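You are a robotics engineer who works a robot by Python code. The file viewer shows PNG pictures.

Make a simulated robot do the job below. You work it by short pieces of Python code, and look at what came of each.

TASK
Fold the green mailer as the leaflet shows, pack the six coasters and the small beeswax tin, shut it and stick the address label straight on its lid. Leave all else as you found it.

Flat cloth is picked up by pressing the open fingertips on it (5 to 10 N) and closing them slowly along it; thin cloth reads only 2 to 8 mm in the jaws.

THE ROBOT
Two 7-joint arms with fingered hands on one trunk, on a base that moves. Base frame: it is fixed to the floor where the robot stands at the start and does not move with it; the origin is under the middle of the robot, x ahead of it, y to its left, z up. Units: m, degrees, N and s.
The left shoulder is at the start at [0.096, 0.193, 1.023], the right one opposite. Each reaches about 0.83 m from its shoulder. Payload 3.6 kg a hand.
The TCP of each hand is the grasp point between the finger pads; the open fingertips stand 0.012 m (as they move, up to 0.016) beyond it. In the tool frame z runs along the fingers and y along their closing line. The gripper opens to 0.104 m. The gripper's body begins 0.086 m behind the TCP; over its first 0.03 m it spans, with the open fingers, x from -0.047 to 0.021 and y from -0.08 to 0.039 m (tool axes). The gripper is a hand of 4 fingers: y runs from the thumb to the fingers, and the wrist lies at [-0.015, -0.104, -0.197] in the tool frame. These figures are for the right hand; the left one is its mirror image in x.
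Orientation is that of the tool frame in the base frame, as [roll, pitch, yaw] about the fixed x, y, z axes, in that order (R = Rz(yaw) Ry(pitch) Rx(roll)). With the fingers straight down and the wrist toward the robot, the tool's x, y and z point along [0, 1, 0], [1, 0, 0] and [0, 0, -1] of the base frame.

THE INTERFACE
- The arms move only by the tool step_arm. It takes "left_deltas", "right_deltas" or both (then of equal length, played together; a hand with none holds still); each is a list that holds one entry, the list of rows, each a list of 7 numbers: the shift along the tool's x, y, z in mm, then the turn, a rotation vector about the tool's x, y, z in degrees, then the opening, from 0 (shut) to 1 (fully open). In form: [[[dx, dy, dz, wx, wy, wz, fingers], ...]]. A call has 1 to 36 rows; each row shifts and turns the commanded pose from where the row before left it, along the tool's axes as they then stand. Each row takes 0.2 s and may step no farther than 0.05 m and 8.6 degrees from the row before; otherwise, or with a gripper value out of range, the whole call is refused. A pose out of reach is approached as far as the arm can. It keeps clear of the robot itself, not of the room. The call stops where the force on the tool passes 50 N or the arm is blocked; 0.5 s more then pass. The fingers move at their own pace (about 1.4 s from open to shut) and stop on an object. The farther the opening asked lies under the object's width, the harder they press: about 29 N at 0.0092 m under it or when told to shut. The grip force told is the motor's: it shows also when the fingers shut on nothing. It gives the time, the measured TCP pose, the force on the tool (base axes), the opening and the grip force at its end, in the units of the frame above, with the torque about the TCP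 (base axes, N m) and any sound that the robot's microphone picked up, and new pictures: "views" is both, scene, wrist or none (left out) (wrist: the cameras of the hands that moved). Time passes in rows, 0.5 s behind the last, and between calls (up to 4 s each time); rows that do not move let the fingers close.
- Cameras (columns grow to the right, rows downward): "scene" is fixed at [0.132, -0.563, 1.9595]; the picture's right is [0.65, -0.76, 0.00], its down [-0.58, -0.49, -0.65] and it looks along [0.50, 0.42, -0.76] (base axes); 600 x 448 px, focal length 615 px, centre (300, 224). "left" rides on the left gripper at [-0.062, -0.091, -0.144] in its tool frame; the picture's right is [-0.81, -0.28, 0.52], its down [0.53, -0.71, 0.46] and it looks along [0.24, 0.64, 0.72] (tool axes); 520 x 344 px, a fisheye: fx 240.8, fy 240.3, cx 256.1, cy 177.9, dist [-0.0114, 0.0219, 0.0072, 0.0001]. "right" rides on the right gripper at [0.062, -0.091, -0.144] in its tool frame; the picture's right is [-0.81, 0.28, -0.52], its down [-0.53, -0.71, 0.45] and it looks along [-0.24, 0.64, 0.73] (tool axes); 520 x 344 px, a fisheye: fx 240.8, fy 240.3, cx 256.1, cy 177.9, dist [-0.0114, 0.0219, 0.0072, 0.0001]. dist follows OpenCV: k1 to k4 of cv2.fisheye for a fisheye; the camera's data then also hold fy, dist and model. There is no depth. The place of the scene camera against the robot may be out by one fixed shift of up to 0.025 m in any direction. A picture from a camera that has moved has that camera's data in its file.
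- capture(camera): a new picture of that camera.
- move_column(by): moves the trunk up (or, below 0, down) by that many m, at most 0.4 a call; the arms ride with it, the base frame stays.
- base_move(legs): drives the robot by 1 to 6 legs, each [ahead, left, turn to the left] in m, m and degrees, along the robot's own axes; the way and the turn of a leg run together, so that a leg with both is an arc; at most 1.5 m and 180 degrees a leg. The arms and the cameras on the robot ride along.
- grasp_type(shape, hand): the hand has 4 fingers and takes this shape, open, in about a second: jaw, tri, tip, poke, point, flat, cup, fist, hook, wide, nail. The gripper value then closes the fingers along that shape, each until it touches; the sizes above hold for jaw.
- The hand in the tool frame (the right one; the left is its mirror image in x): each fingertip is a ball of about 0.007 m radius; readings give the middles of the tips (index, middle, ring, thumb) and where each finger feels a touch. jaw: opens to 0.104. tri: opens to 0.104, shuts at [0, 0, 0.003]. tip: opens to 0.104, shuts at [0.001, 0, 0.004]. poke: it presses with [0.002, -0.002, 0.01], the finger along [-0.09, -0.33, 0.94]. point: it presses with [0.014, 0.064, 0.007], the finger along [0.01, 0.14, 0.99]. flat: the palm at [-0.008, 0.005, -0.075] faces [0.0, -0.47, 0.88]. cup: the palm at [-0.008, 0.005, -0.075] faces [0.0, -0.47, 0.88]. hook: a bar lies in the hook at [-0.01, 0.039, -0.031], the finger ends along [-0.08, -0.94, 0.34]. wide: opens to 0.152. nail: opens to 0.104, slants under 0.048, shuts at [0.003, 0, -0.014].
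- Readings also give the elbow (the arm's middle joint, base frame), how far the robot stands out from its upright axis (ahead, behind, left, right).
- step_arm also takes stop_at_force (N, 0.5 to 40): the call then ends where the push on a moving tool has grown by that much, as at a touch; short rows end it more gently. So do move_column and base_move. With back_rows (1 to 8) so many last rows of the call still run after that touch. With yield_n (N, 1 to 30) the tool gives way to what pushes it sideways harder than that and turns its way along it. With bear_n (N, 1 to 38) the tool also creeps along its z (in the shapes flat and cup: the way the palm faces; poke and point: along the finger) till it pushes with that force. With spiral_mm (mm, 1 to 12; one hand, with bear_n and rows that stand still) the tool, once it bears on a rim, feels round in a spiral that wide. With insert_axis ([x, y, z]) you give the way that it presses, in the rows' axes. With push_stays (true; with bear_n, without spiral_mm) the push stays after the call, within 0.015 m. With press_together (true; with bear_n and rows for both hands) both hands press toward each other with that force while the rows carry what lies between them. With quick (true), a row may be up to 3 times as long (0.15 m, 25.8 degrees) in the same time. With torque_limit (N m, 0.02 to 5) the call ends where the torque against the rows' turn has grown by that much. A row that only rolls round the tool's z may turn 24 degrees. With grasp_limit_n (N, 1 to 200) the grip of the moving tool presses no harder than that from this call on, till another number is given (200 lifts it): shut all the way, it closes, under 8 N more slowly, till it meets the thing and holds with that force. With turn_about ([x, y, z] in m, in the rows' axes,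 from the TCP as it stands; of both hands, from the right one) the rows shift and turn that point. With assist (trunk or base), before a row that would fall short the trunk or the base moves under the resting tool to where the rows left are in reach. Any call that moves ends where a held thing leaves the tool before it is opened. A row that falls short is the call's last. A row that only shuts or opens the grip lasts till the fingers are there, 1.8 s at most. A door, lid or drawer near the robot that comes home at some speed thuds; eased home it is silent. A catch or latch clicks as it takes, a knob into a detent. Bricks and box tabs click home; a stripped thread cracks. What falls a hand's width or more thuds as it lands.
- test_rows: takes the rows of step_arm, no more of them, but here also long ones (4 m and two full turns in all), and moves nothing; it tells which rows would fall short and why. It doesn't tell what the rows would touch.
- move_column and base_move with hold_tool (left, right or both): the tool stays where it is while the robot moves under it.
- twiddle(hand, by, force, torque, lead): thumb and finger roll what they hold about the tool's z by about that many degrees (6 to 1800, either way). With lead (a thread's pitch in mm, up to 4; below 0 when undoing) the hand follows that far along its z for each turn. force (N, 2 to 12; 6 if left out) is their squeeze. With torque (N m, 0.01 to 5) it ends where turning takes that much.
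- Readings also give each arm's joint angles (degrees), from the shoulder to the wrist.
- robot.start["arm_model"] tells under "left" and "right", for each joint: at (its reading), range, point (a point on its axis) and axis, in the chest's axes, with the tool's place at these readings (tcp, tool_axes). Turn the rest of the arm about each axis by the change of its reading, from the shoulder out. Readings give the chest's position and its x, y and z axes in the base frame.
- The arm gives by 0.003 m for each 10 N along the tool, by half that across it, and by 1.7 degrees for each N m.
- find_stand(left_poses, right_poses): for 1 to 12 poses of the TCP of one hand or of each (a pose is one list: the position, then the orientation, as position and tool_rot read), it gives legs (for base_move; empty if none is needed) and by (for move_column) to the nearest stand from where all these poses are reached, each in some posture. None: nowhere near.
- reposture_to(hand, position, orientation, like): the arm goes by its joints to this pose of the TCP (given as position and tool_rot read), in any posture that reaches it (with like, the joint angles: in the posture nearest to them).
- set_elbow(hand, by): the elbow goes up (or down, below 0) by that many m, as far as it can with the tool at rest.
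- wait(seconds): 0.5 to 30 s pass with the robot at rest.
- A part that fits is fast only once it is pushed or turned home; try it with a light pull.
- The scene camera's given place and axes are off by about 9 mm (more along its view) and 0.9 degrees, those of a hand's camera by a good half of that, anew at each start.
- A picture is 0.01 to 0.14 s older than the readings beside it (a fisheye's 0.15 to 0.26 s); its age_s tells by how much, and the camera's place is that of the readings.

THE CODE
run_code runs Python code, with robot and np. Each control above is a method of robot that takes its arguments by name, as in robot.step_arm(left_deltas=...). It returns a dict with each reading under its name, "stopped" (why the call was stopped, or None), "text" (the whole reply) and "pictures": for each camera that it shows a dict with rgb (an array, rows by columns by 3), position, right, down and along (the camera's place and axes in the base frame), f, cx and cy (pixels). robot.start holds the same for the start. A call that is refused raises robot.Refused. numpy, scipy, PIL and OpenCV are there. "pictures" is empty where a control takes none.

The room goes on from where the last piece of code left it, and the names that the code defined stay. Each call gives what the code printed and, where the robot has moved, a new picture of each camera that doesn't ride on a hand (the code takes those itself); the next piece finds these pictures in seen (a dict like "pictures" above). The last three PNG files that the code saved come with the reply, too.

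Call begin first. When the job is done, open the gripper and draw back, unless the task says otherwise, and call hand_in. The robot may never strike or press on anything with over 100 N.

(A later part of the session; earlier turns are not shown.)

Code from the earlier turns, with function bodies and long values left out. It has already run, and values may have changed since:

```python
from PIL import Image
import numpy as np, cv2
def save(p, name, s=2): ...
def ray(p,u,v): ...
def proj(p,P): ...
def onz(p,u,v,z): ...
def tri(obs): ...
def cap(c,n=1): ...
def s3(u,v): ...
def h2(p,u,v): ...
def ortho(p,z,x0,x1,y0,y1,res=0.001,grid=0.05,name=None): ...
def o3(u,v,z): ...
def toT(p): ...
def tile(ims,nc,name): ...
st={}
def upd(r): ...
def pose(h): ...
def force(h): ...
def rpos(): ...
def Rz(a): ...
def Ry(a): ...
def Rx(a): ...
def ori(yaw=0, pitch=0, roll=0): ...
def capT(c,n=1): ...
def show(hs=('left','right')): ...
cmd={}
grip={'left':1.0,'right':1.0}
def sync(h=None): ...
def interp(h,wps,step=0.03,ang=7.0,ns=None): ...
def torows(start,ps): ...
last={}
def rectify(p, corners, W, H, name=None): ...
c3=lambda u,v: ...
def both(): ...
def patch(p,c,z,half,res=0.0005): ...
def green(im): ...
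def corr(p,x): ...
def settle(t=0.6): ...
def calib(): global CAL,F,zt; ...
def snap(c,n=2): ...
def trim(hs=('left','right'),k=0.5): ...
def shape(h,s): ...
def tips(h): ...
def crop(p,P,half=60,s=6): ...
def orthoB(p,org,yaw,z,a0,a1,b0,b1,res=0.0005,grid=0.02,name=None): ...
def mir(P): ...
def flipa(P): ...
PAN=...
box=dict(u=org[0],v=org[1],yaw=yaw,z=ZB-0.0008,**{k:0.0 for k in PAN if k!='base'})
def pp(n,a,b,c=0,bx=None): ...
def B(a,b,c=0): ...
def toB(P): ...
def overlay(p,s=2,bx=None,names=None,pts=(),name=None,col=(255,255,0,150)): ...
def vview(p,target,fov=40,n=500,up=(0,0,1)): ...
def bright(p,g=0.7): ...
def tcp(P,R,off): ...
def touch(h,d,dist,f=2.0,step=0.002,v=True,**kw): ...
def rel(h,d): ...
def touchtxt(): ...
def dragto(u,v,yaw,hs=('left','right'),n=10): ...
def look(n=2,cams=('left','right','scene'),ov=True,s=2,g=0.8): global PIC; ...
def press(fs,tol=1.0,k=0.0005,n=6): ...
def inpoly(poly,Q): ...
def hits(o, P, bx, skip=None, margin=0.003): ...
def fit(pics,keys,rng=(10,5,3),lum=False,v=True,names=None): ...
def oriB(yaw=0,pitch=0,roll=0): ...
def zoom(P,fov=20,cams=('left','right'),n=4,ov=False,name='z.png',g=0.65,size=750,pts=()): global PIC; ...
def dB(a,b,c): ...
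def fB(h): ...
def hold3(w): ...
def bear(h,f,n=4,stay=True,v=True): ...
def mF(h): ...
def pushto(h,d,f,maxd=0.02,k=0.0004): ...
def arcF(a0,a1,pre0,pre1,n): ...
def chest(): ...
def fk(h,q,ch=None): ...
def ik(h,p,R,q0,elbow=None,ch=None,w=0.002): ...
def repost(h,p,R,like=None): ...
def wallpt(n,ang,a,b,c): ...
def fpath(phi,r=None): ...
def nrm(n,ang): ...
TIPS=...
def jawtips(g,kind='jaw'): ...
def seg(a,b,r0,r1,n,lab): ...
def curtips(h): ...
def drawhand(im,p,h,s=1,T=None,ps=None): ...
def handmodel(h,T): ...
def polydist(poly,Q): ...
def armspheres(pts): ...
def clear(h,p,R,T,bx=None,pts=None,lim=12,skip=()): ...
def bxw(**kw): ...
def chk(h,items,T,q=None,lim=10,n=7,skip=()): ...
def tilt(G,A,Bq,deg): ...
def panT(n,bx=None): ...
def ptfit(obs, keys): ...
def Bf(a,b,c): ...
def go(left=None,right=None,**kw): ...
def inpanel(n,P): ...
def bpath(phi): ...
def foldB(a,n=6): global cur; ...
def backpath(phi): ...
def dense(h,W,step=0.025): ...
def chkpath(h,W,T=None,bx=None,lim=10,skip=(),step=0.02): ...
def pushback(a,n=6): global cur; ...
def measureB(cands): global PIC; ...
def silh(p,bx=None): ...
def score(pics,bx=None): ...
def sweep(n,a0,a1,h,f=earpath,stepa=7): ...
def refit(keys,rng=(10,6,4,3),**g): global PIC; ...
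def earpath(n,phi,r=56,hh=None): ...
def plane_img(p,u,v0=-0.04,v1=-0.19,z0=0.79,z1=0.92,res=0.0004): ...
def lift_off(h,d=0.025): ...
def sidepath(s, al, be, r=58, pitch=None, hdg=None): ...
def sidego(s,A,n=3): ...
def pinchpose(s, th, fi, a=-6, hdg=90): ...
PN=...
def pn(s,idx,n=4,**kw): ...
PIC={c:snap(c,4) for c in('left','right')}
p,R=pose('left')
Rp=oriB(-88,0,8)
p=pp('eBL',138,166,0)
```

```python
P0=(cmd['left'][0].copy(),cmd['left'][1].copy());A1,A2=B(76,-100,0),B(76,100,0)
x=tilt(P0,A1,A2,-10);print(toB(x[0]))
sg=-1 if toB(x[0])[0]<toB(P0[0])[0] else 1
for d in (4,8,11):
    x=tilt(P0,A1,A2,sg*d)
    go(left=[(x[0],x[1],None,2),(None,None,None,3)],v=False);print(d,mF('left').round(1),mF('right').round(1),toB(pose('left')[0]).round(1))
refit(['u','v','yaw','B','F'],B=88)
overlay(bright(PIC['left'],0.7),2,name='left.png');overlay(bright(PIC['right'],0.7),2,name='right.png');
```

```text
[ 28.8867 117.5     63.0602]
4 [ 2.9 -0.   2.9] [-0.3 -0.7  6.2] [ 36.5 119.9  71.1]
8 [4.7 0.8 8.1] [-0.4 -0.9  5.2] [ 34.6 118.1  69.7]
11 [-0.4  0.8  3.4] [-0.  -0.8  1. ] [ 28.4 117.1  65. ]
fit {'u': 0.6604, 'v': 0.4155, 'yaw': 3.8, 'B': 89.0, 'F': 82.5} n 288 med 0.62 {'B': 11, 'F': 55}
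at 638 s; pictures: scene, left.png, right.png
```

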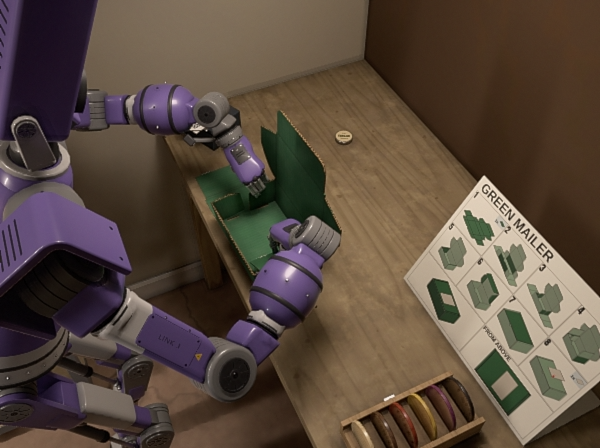

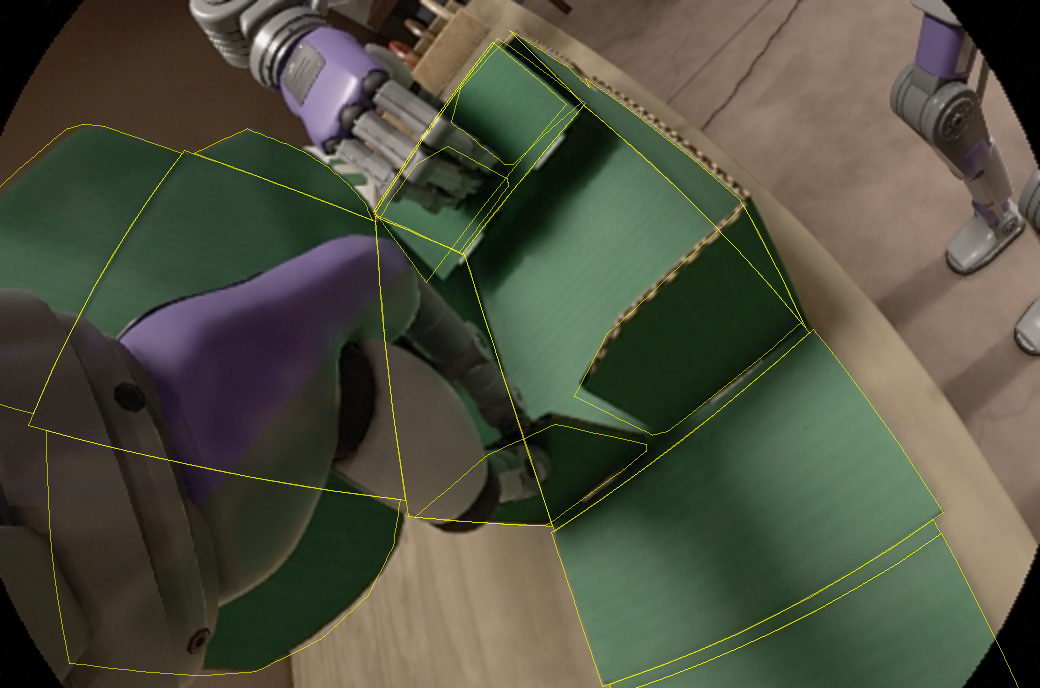

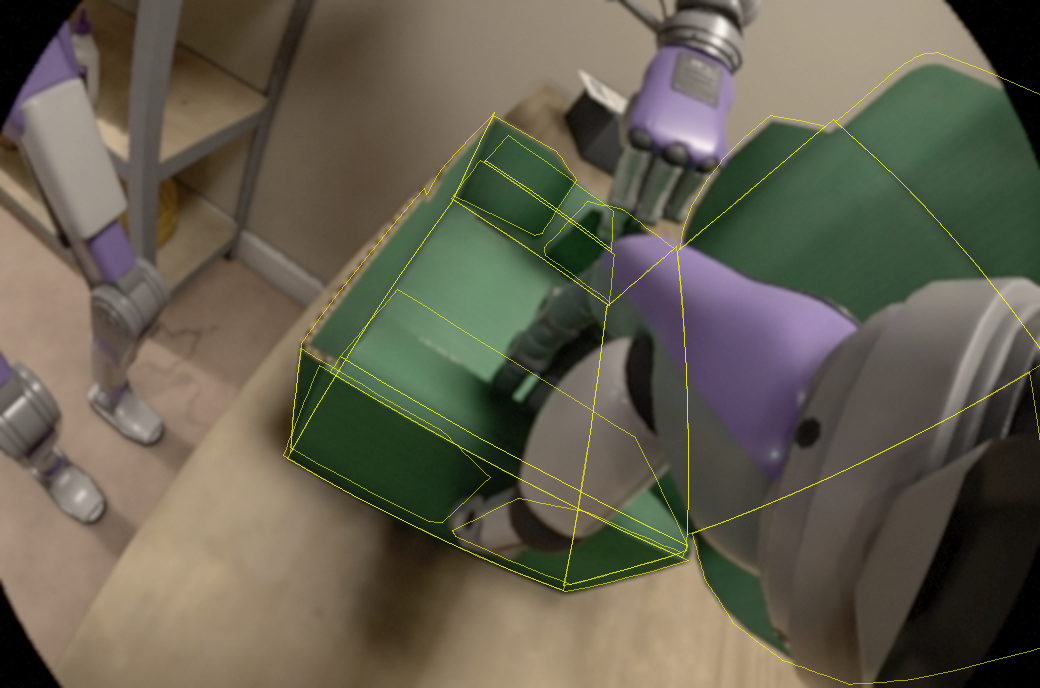

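```python
x=tilt(P0,A1,A2,sg*13)
go(left=[(x[0],x[1],None,2),(None,None,None,3)],v=False);print(mF('left').round(1),mF('right').round(1))
settle();sync('right');print([toB(t).round(1) for t in tips('right')])
PN[5]=((-8,48),(51,54),(90,131));PN[6]=((-8,40),(39,40),(90,150))
pn(-1,[5],stop_at_force=14)
print(mF('left').round(1))
```

```text
[-1.1  0.2  2.6] [-0.4 -0.5  0.8]
[array([-12.5, -64.6,  59.6]), array([  4.6, -65.5,  59. ]), array([ 20.1, -66.3,  62.7]), array([  -7.1, -130. ,   55.6])]
(90, 131) [-0.5 -0.8  2. ] w 0.0425 gf 0.9 ['left_touch: [[-0.0018, 0.0011, 0.0015], -, -, [-0.0021, -0.0024, 0.0021]]', 'right_touch: [-, -, [-0.027, 0.0189, 0.0043], [-0.0012, -0.0219, 0.004]]'] None
[-0.   0.3  2.2]
at 642 s; pictures: scene
```

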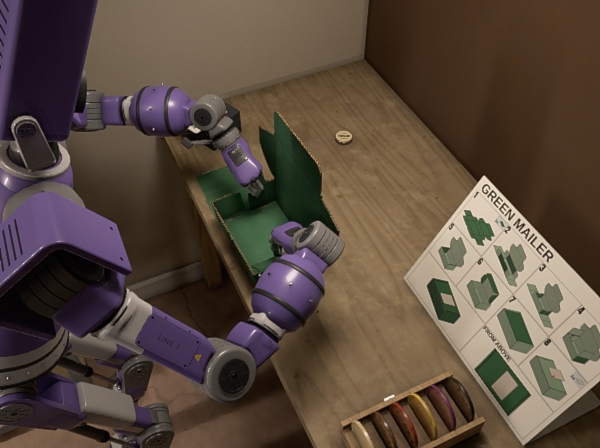

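```python
pn(-1,[6],stop_at_force=14);print(mF('left').round(1))
if not last['r']['stopped']:
    PN[7]=((-8,32),(24,31),(90,168))
    pn(-1,[7],stop_at_force=14);print(mF('left').round(1))
print([toB(t).round(1) for t in tips('right')])
box.update(sR=90,tR=85,iR=80)
look()
p=vview(bright(PIC['left'],0.55),B(0,-115,45),50,500);overlay(p,2,names=[],name='left.png');
```

```text
(90, 150) [-0.3 -1.9  4.4] w 0.0305 gf 2.1 ['left_touch: [[-0.0014, 0.0022, 0.0018], -, -, [-0.0014, -0.0011, 0.0004]]', 'right_touch: [[0.0059, 0.0165, 0.0064], [-0.0114, 0.0166, 0.0063], -, [0.0, -0.0145, 0.0031]]'] None
[-0.2 -0.   1.5]
(90, 168) [-1.1  1.3 12.5] w 0.0235 gf 21.9 ['left_touch: [[-0.0028, 0.0022, 0.0023], -, -, [-0.0018, -0.001, 0.0012]]', 'right_touch: [[0.005, 0.0142, 0.0047], [-0.0123, 0.0149, 0.0072], [-0.0278, 0.0128, 0.0007], [-0.0005, -0.0108, 0.0019]]'] None
[ 0.2 -0.1  1. ]
[array([-11.9, -93.5,  36.3]), array([  5.2, -92. ,  36.5]), array([ 22.6, -92.8,  39.6]), array([  -6.2, -125.8,   39.7])]
at 646 s; pictures: scene, right.png, scene.png, left.png
```

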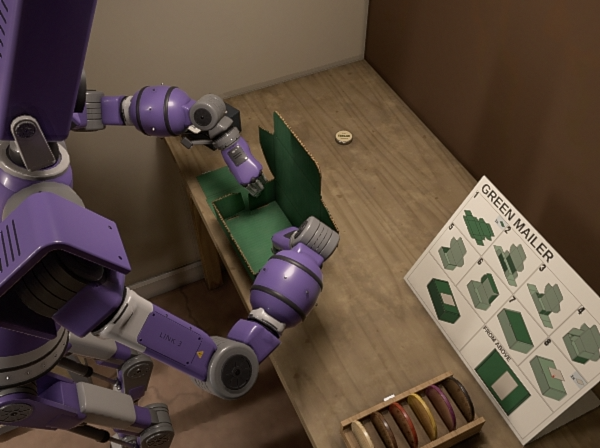

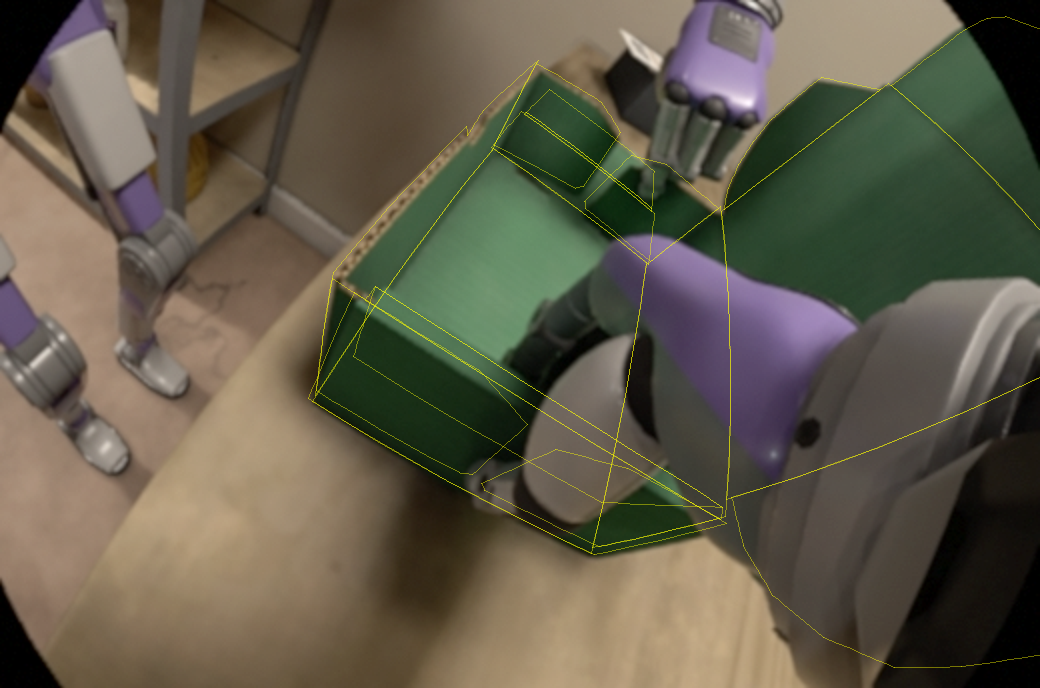

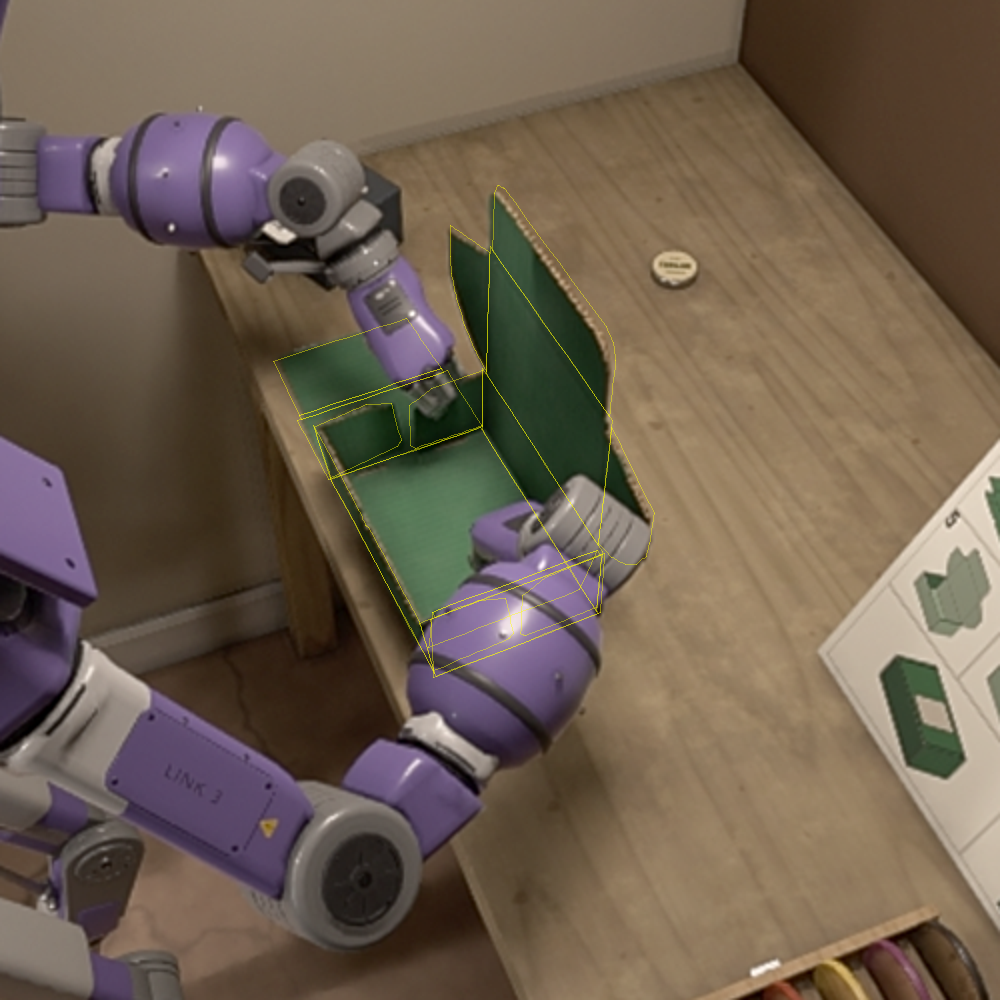

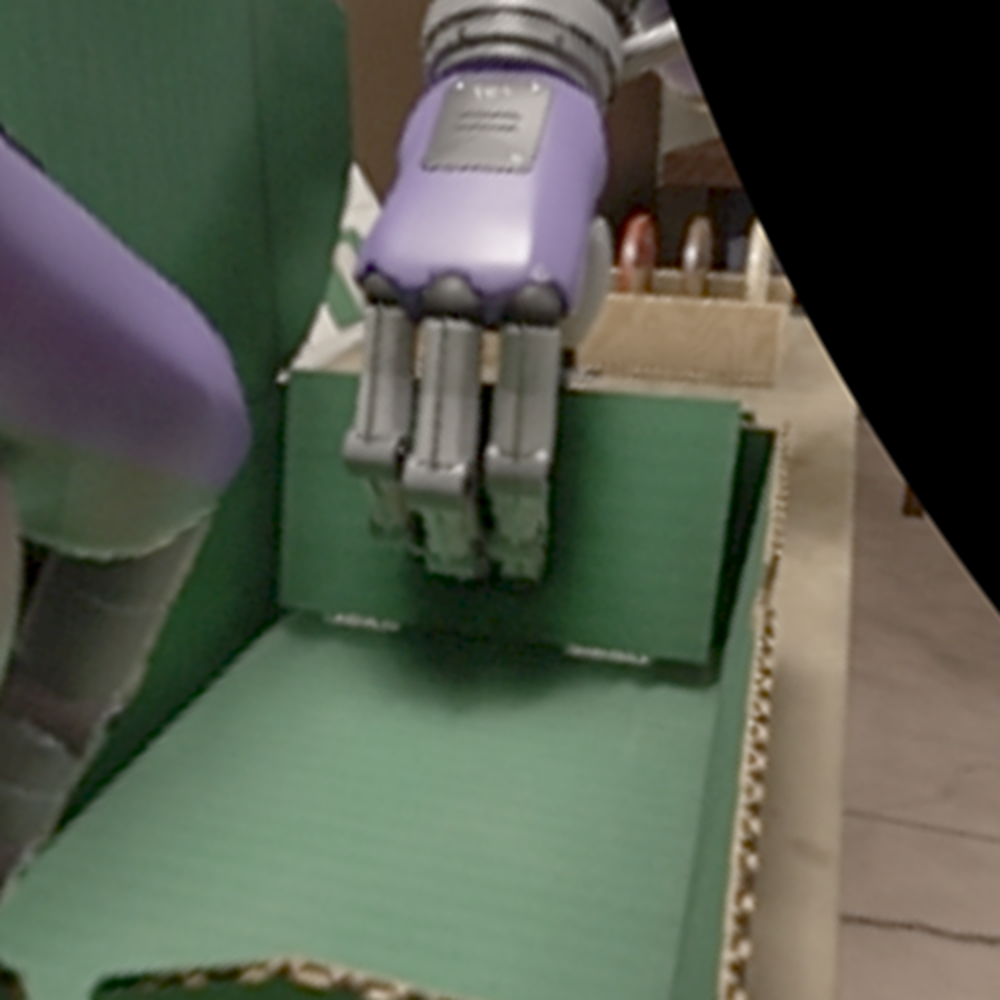

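```python
refit(['u','v','yaw','B','F','sR','iR'],rng=(6,4,3),tR=70,iR=90)
def pair(c,P,fov,names,g=0.55,n=400):
    p=vview(bright(PIC[c],g),P,fov,n);a=overlay(p,2,names=[]);b=overlay(p,2,names=names)
    im=Image.new('RGB',(4*n,2*n));im.paste(a,(0,0));im.paste(b,(2*n,0));return im
pair('right',B(-60,-118,70),35,['sR','tR','iR','F','eFR']).save('a.png')
pair('left',B(-50,-110,40),22,['sR','tR','iR','F','eFR','base']).save('b.png')
pair('left',B(50,-110,40),22,['sR','tR','iR','B','eBR','base']).save('c.png')
print(box)
```

```text
fit {'u': 0.662, 'v': 0.4153, 'yaw': 3.4, 'B': 90.8, 'F': 83.3, 'sR': 90.1, 'iR': 100.2} n 308 med 0.56 {'B': 14, 'F': 67, 'sR': 14, 'iR': 7}
{'u': 0.6620139895614591, 'v': 0.4152571635245634, 'yaw': 3.4135938227727, 'z': 0.801, 'F': 83.2816557955891, 'B': 90.80126418805689, 'lid': -0.8163749444433801, 'tuck': 0.0, 'wL': 3.0518492890893434, 'wR': 0.0, 'eBL': 90, 'eBR': 89.10267146416366, 'eFL': 88, 'eFR': 87.37732008777297, 'sL': 0, 'tL': 0.0, 'iL': 0.0, 'sR': 90.13580479490142, 'tR': 70, 'iR': 100.17631999811853, 'roll': 0, 'pit': 0}
at 647 s; pictures: scene, a.png, b.png, c.png
```

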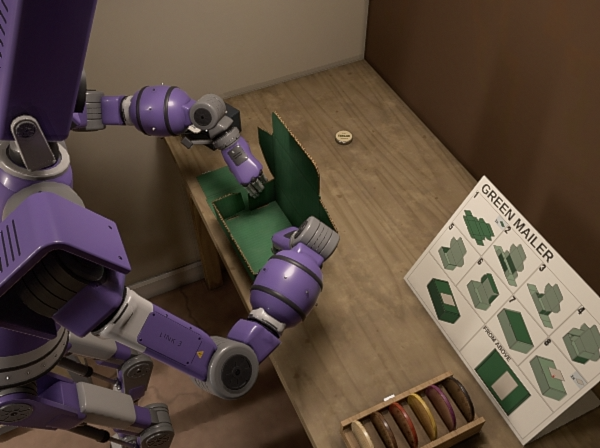

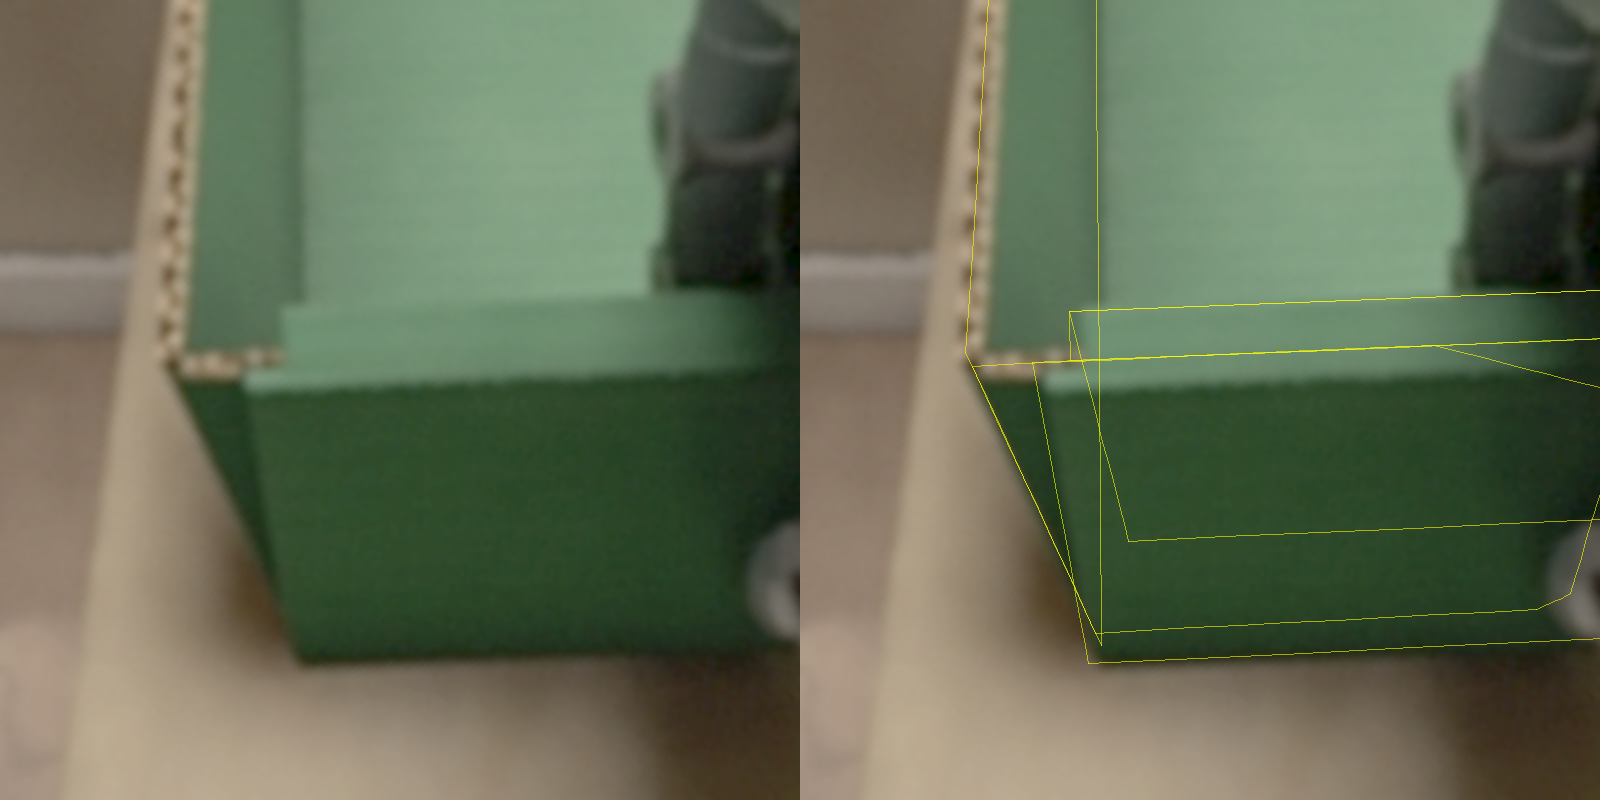

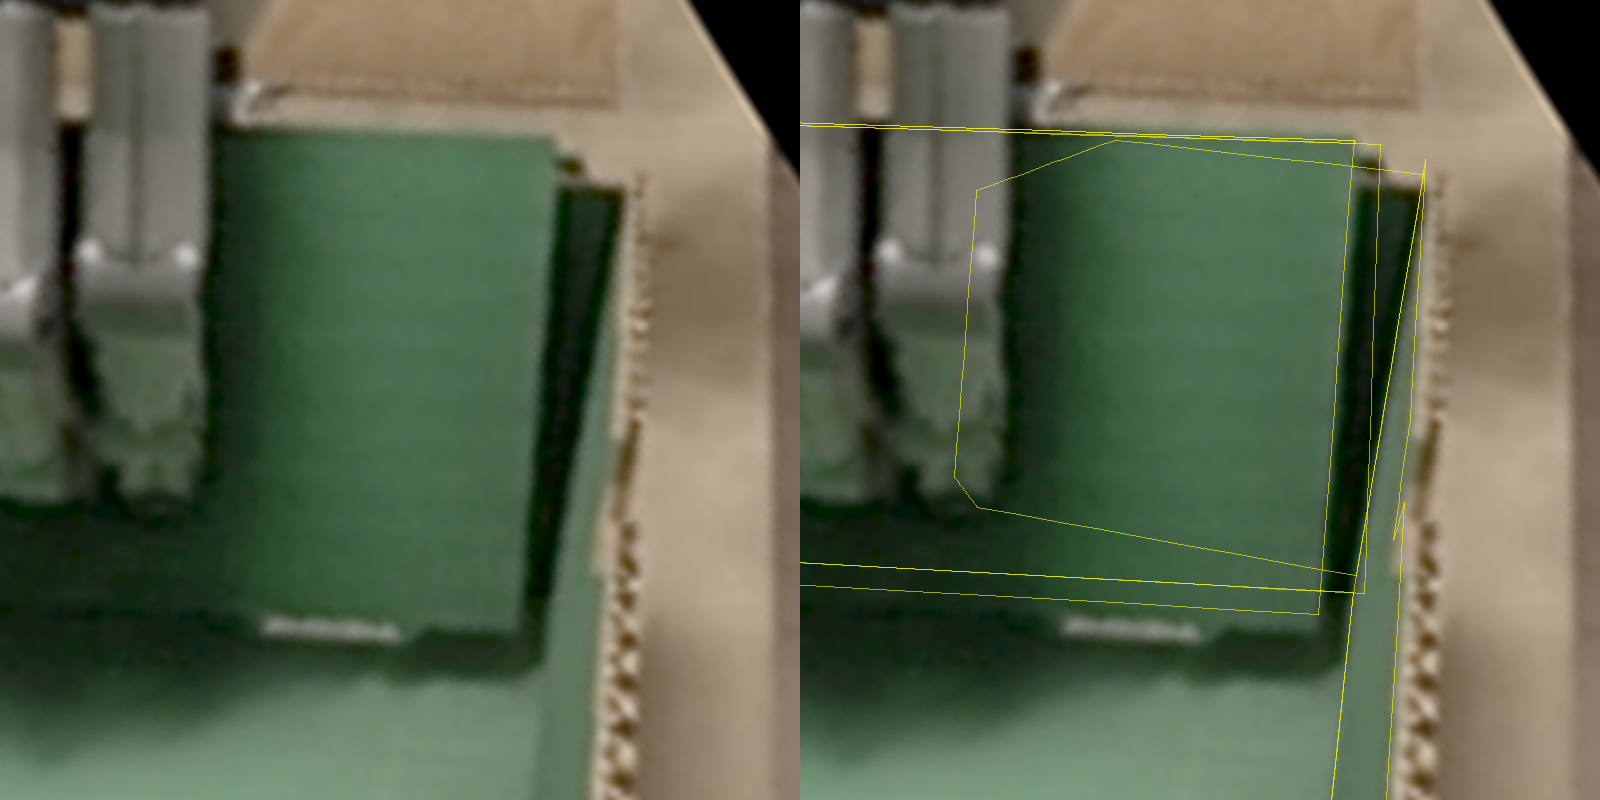

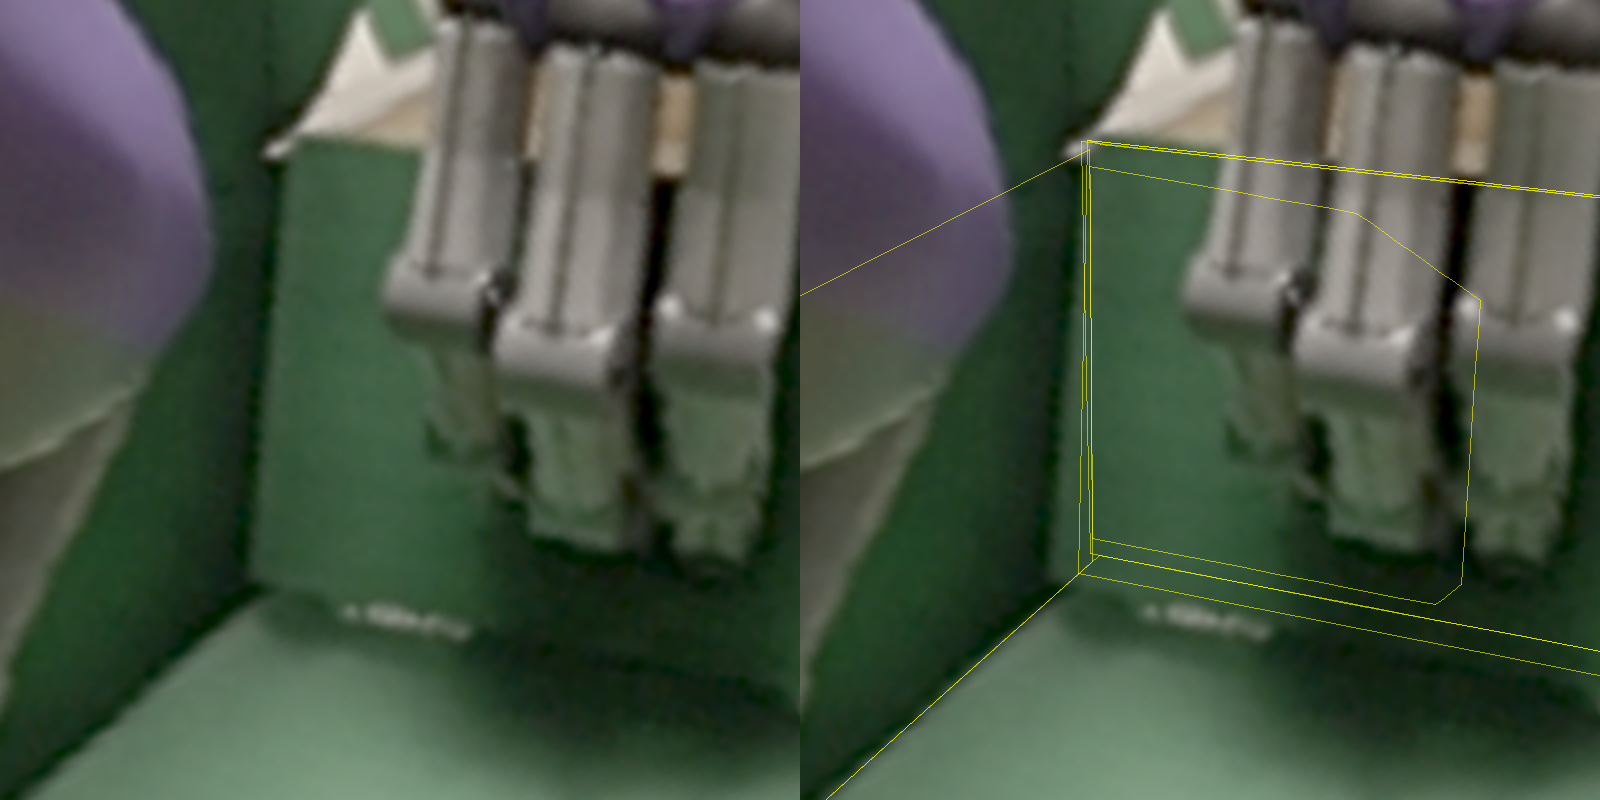

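```python
go(right=[(cmd['right'][0]+dB(0,0,4),None,None,2),(None,None,None,3)],v=False);print(mF('right').round(1),st['right_gripper_width'],st['right_finger_force'])
r=go(right=[(None,None,0.0,4),(None,None,None,4)],v=False);print(mF('right').round(1),st['right_gripper_width'],st['right_finger_force']);print(r['text'])
print([toB(t).round(1) for t in tips('right')])
```

```text
[0.5 2.8 4.7] 0.024 21.1
[0.6 2.7 4.5] 0.022 29.6
time: 649.8
left_position: [0.8412, 0.204, 0.862]
left_tool_rot: [179.2, -20.9, -19.9]
left_wrist_force: [-0.2, 0.2, 1.2]
left_mean force: [-0.26, -0.17, 1.11]
left_ft_torque: [-0.03, -0.01, 0.01]
left_gripper_width: 0.0066
left_finger_force: 15.0
left_shape: tip
left_fingertips: [[-0.0026, 0.006, 0.0026], [0.0089, -0.0022, -0.058], [0.0245, -0.0044, -0.0662], [-0.0015, -0.0066, 0.0024]]
left_touch: [[-0.002, 0.0018, 0.0016], -, -, [-0.0006, -0.0011, 0.0019]]
left_joint angles: [46.6, 48.9, -34.3, 105.7, -106.1, 58.7, 116.9]
left_elbow: [0.658, 0.5571, 1.035]
right_position: [0.7281, 0.0032, 0.8414]
right_tool_rot: [-178.1, 0.2, 159.1]
right_wrist_force: [1.4, 2.2, 3.9]
right_mean force: [1.51, 2.29, 4.5]
right_ft_torque: [0.04, 0.01, 0.02]
right_gripper_width: 0.022
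right_finger_force: 29.6
right_shape: jaw
right_fingertips: [[0.0079, 0.017, 0.0026], [-0.0107, 0.0179, 0.0027], [-0.0268, 0.0155, -0.0003], [0.0009, -0.0155, 0.0017]]
right_touch: [[0.0084, 0.013, 0.0036], [-0.0121, 0.0141, 0.0066], [-0.0275, 0.0126, 0.0017], [0.0012, -0.0107, 0.0024]]
right_joint angles: [56.9, 24.3, -38.2, 90.0, 68.5, -83.9, -56.2]
right_elbow: [0.4239, -0.1316, 0.9985]
right joints allow a turn about the tool's z of: [170.0, -140.0]
trunk travel left (down, up): [-0.454, 0.082]
robot x, y, heading: [0.3294, 0.2434, -24.5]
stands out: [0.533, 0.26, 0.496, 0.381]
chest position: [0.366, 0.231, 1.2334]
chest axes: [[0.8404, -0.3812, -0.3854], [0.413, 0.9107, -0.0002], [0.3511, -0.159, 0.9228]]
[array([-15.3, -93.3,  37.2]), array([  3.3, -92.3,  37.1]), array([ 19.4, -94.6,  40.3]), array([  -8.2, -125.7,   39.2])]
at 650 s; pictures: scene
```

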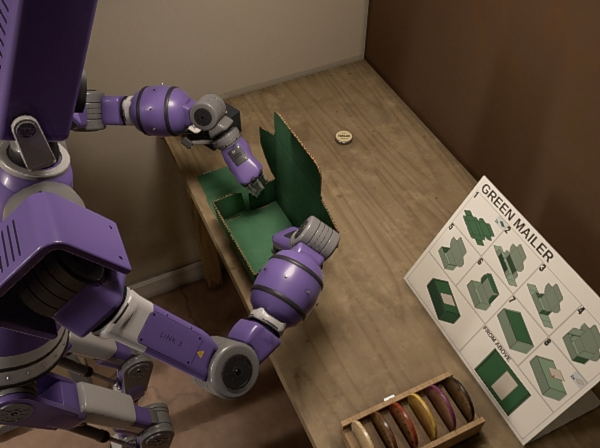

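```python
PA=snap('left',4)
go(left=[(None,None,0.25,4),(None,None,None,2)],v=False)
p,R=cmd['left']
go(left=[(p+dB(-6,0,45),None)],step=0.015,v=False)
print(mF('right') if 'right_mean force' in last['r'] else fB('right'),st['right_gripper_width'])
refit(['u','v','yaw','B','F'],rng=(10,6,4,3),B=85)
overlay(bright(PIC['left'],0.7),2,name='left.png');
# candidate viewing poses: camera near the front-left, looking at the tabs
for hd,pt,P in [(-70,10,B(-10,10,75)),(-80,25,B(-10,20,60)),(-80,35,B(-10,30,45))]:
    R=oriB(hd,pt);print('cam',toB(P+R@np.array([-0.062,-0.091,-0.144])).round())
    chk('left',[(f'{hd} {pt}',P,R,None)],jawtips(0.0,'tip'),lim=15)
```

```text
[-1.2  1.8  4.8] 0.0217
fit {'u': 0.6614, 'v': 0.4145, 'yaw': 1.8, 'B': 83.8, 'F': 87.8} n 300 med 0.66 {'B': 3, 'F': 50}
cam [-107.   97.  201.]
-70 10 ikerr 0 [  47   37  -36  108 -113   63  150] elb [0.39 0.73 1.  ] 
cam [-96. 150. 152.]
-80 25 ikerr 0 [ 42  37 -30  97 -87  59 117] elb [0.36 0.73 0.99] 
cam [-98. 174. 111.]
-80 35 ikerr 0 [ 36  32 -21  89 -77  63 100] elb [0.34 0.71 0.97] eFL/thenar:5
at 654 s; pictures: scene, left.png
```

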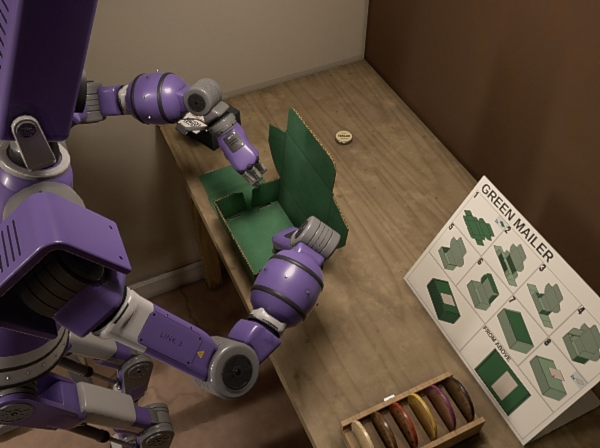

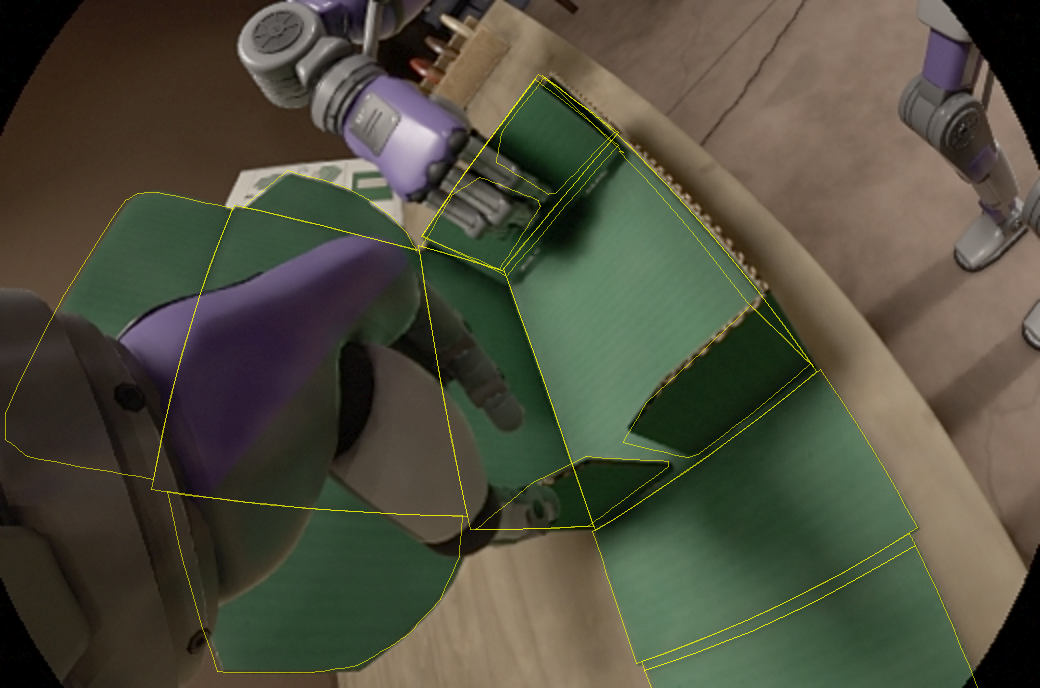

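```python
box.update(F=83.5,iR=85,tR=78)
for hd,pt,rl,P in [(-100,10,0,B(5,-10,70)),(-100,25,0,B(5,0,50)),(-95,20,0,B(10,-10,55)),(-105,20,0,B(10,-10,50))]:
    R=oriB(hd,pt,rl);print('cam',toB(P+R@np.array([-0.062,-0.091,-0.144])).round())
    chk('left',[(f'{hd} {pt}',P,R,None)],jawtips(0.0,'tip'),lim=15)
```

```text
cam [-36. 114. 196.]
-100 10 ikerr 0 [ 62  28 -42  86 -94  79 115] elb [0.45 0.68 1.02] lid/wrist:14 tuck/wrist:14
cam [-31. 152. 142.]
-100 25 ikerr 0 [ 55  26 -33  75 -82  80  98] elb [0.43 0.68 1.  ] wL/wrist:-6 wL/cuff:11
cam [-40. 130. 159.]
-95 20 ikerr 0 [ 56  27 -36  82 -87  74 108] elb [0.43 0.68 1.  ] wL/wrist:9
cam [-15. 136. 154.]
-105 20 ikerr 0 [ 60  23 -37  72 -86  83  99] elb [0.45 0.66 1.01] wL/wrist:-19 lid/wrist:-1 wL/cuff:-1 lid/cuff:1 tuck/wrist:12 lid/palm:15
at 654 s; pictures: none, as the robot has not moved
```

```python
R=oriB(-92,18)
go(left=[(B(5,60,125),oriB(-90,5,5),0.0),(B(3,0,110),R),(B(3,-10,58),R)],step=0.02)
settle();PB=snap('left',6);PIC={'left':PB}
pair('left',B(-45,-100,10),16,['sR','iR','F','eFR','base'],g=0.5).save('a.png')
pair('left',B(40,-100,10),16,['sR','iR','B','eBR','base'],g=0.5).save('b.png')
overlay(bright(PB,0.7),2,name='left.png');
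```

```text
left p [0.6643 0.4055 0.8607] z [ 0.   -0.31 -0.95] y [-0.01 -0.95  0.31] F [-0.7  0.5  0.6] w 0.0001 gf 14.8 elb [0.42 0.7  1.  ] q [ 54  31 -38  88 -89  70 114]
  err left [-0.478   0.8391  1.7   ] 0.5
at 657 s; pictures: scene, a.png, b.png, left.png
```

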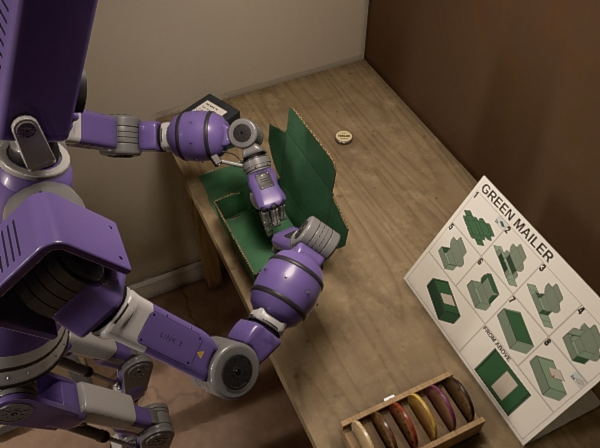

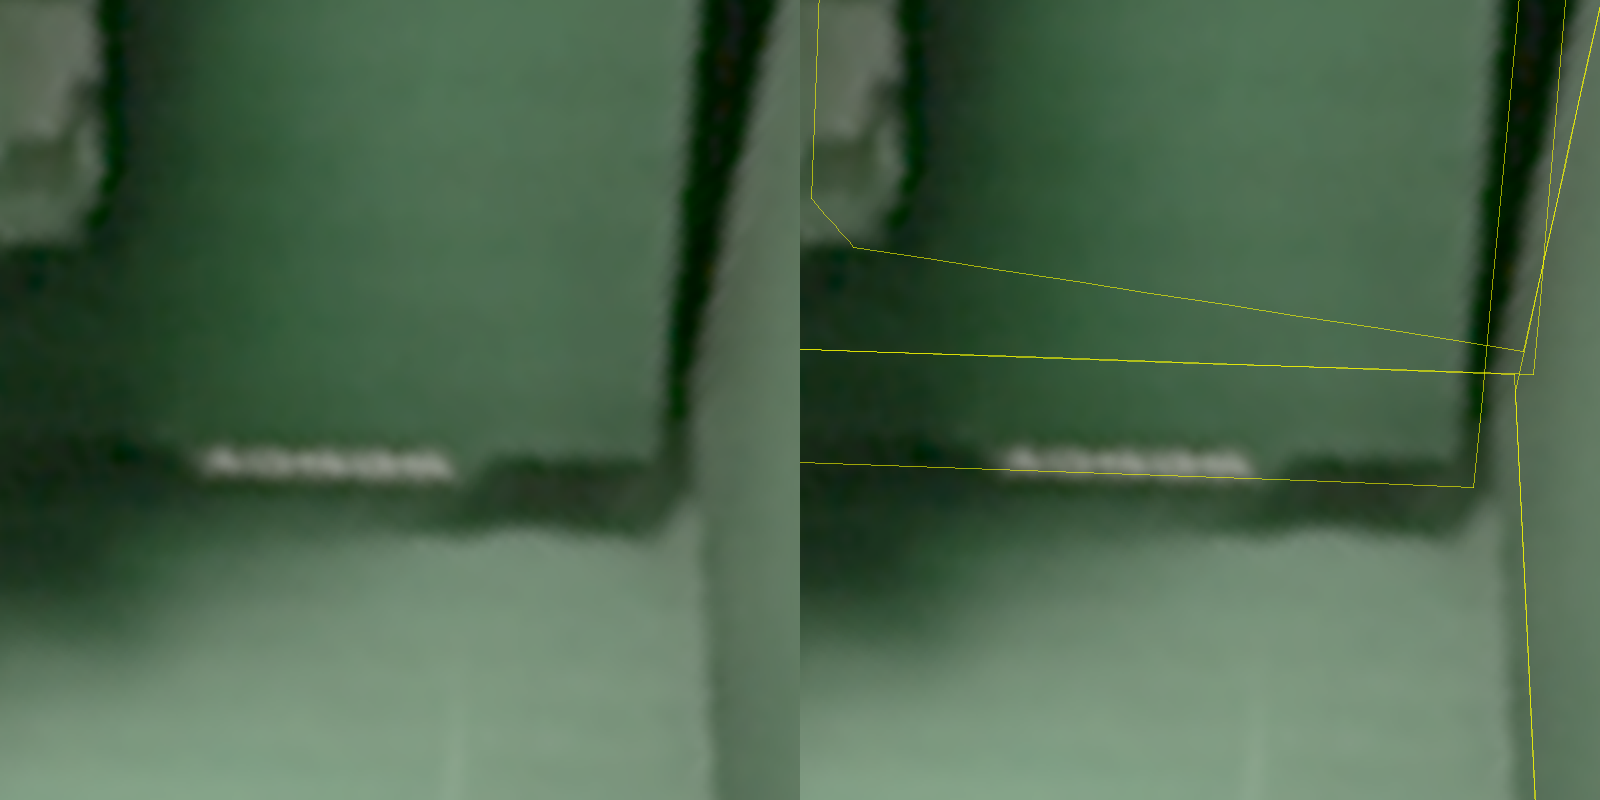

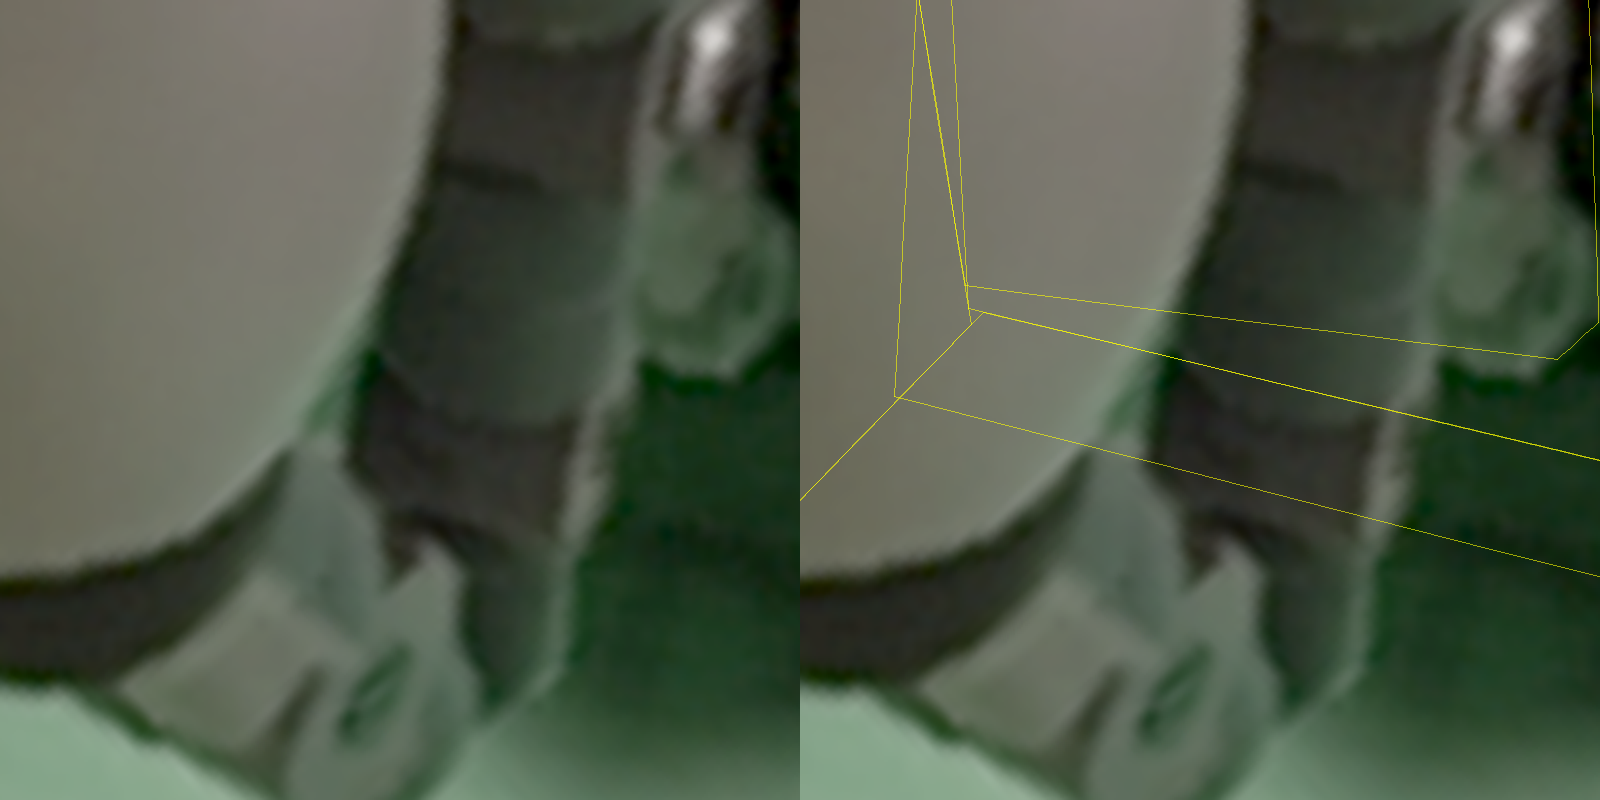

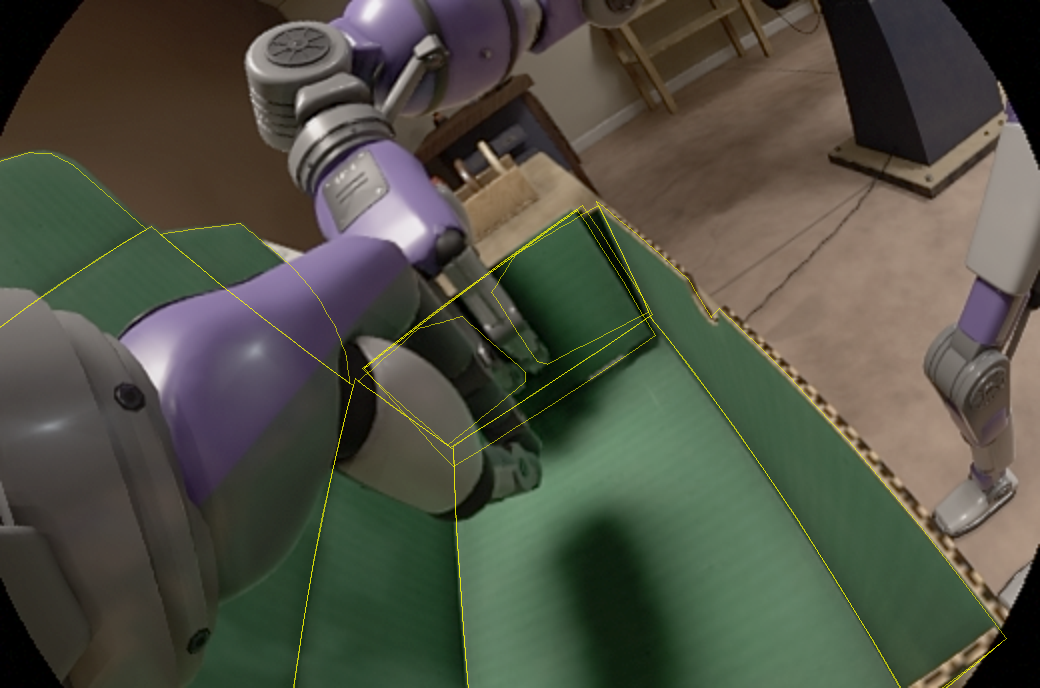

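```python
box.update(tR=58,iR=104,B=83.7,F=83.5)
refit(['u','v','yaw','eBL','eFL'],rng=(6,4,3))
print(toB(pp('eBL',152,168)),toB(pp('eFL',-152,168)))
fd=np.array([0,0.88,0.47]);nd=np.array([0,-0.47,0.88]);pc=np.array([8,5,-75.])
TH=np.array([-39.9,55.9,-47.3]);RG=np.array([31.7,97.3,-24.5])
def earpress(h,hd=-70,pt=28,rl=0,da=0,db=0):
    R=oriB(hd,pt,rl);off=(TH-5*fd)/1000
    return B(-36+da,117+db,h)-R@off,R
for hd in (-70,-60):
  for h in (100,86):
    p,R=earpress(h,hd);chk('left',[(f'{hd} {h}',p,R,None)],TIPS['flat'],lim=10,n=12)
    print([toB(p+R@(np.array(t)*[-1,1,1]/1000)).round() for t in TIPS['flat']])
```

```text
fit {'u': 0.6636, 'v': 0.4158, 'yaw': 1.7, 'eBL': 90.1, 'eFL': 95.9} n 210 med 0.67 {'eBL': 4, 'eFL': 10}
[ 34.1448 117.4389  81.0826] [-34.6951 112.2973  81.1978]
-70 100 ikerr 0 [ 30  42 -12  87 -74  63 100] elb [0.31 0.76 0.99] eFL/thumbtip:10
[array([ 7., 78., 98.]), array([34., 76., 99.]), array([49., 92., 99.]), array([-34., 112., 100.])]
-70 86 ikerr 0 [ 30  41 -13  85 -74  63  97] elb [0.31 0.75 0.99] eFL/thumbtip:-4 eBL/ring:-3 eFL/thumb:1 eBL/middle:7
[array([ 7., 78., 84.]), array([34., 76., 85.]), array([49., 92., 85.]), array([-34., 112.,  86.])]
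-60 100 ikerr 0 [ 20  41  -6  96 -80  54 108] elb [0.27 0.76 0.99] 
[array([14., 86., 98.]), array([40., 89., 99.]), array([ 52., 108.,  99.]), array([-34., 113., 100.])]
-60 86 ikerr 0 [ 21  40  -7  93 -79  54 105] elb [0.28 0.75 0.98] eFL/thumbtip:-4 eBL/ring:-3 eFL/thumb:1 eBL/middle:3 eBL/ringtip:3
[array([14., 86., 84.]), array([40., 89., 85.]), array([ 52., 108.,  85.]), array([-34., 113.,  86.])]
at 657 s; pictures: scene
```

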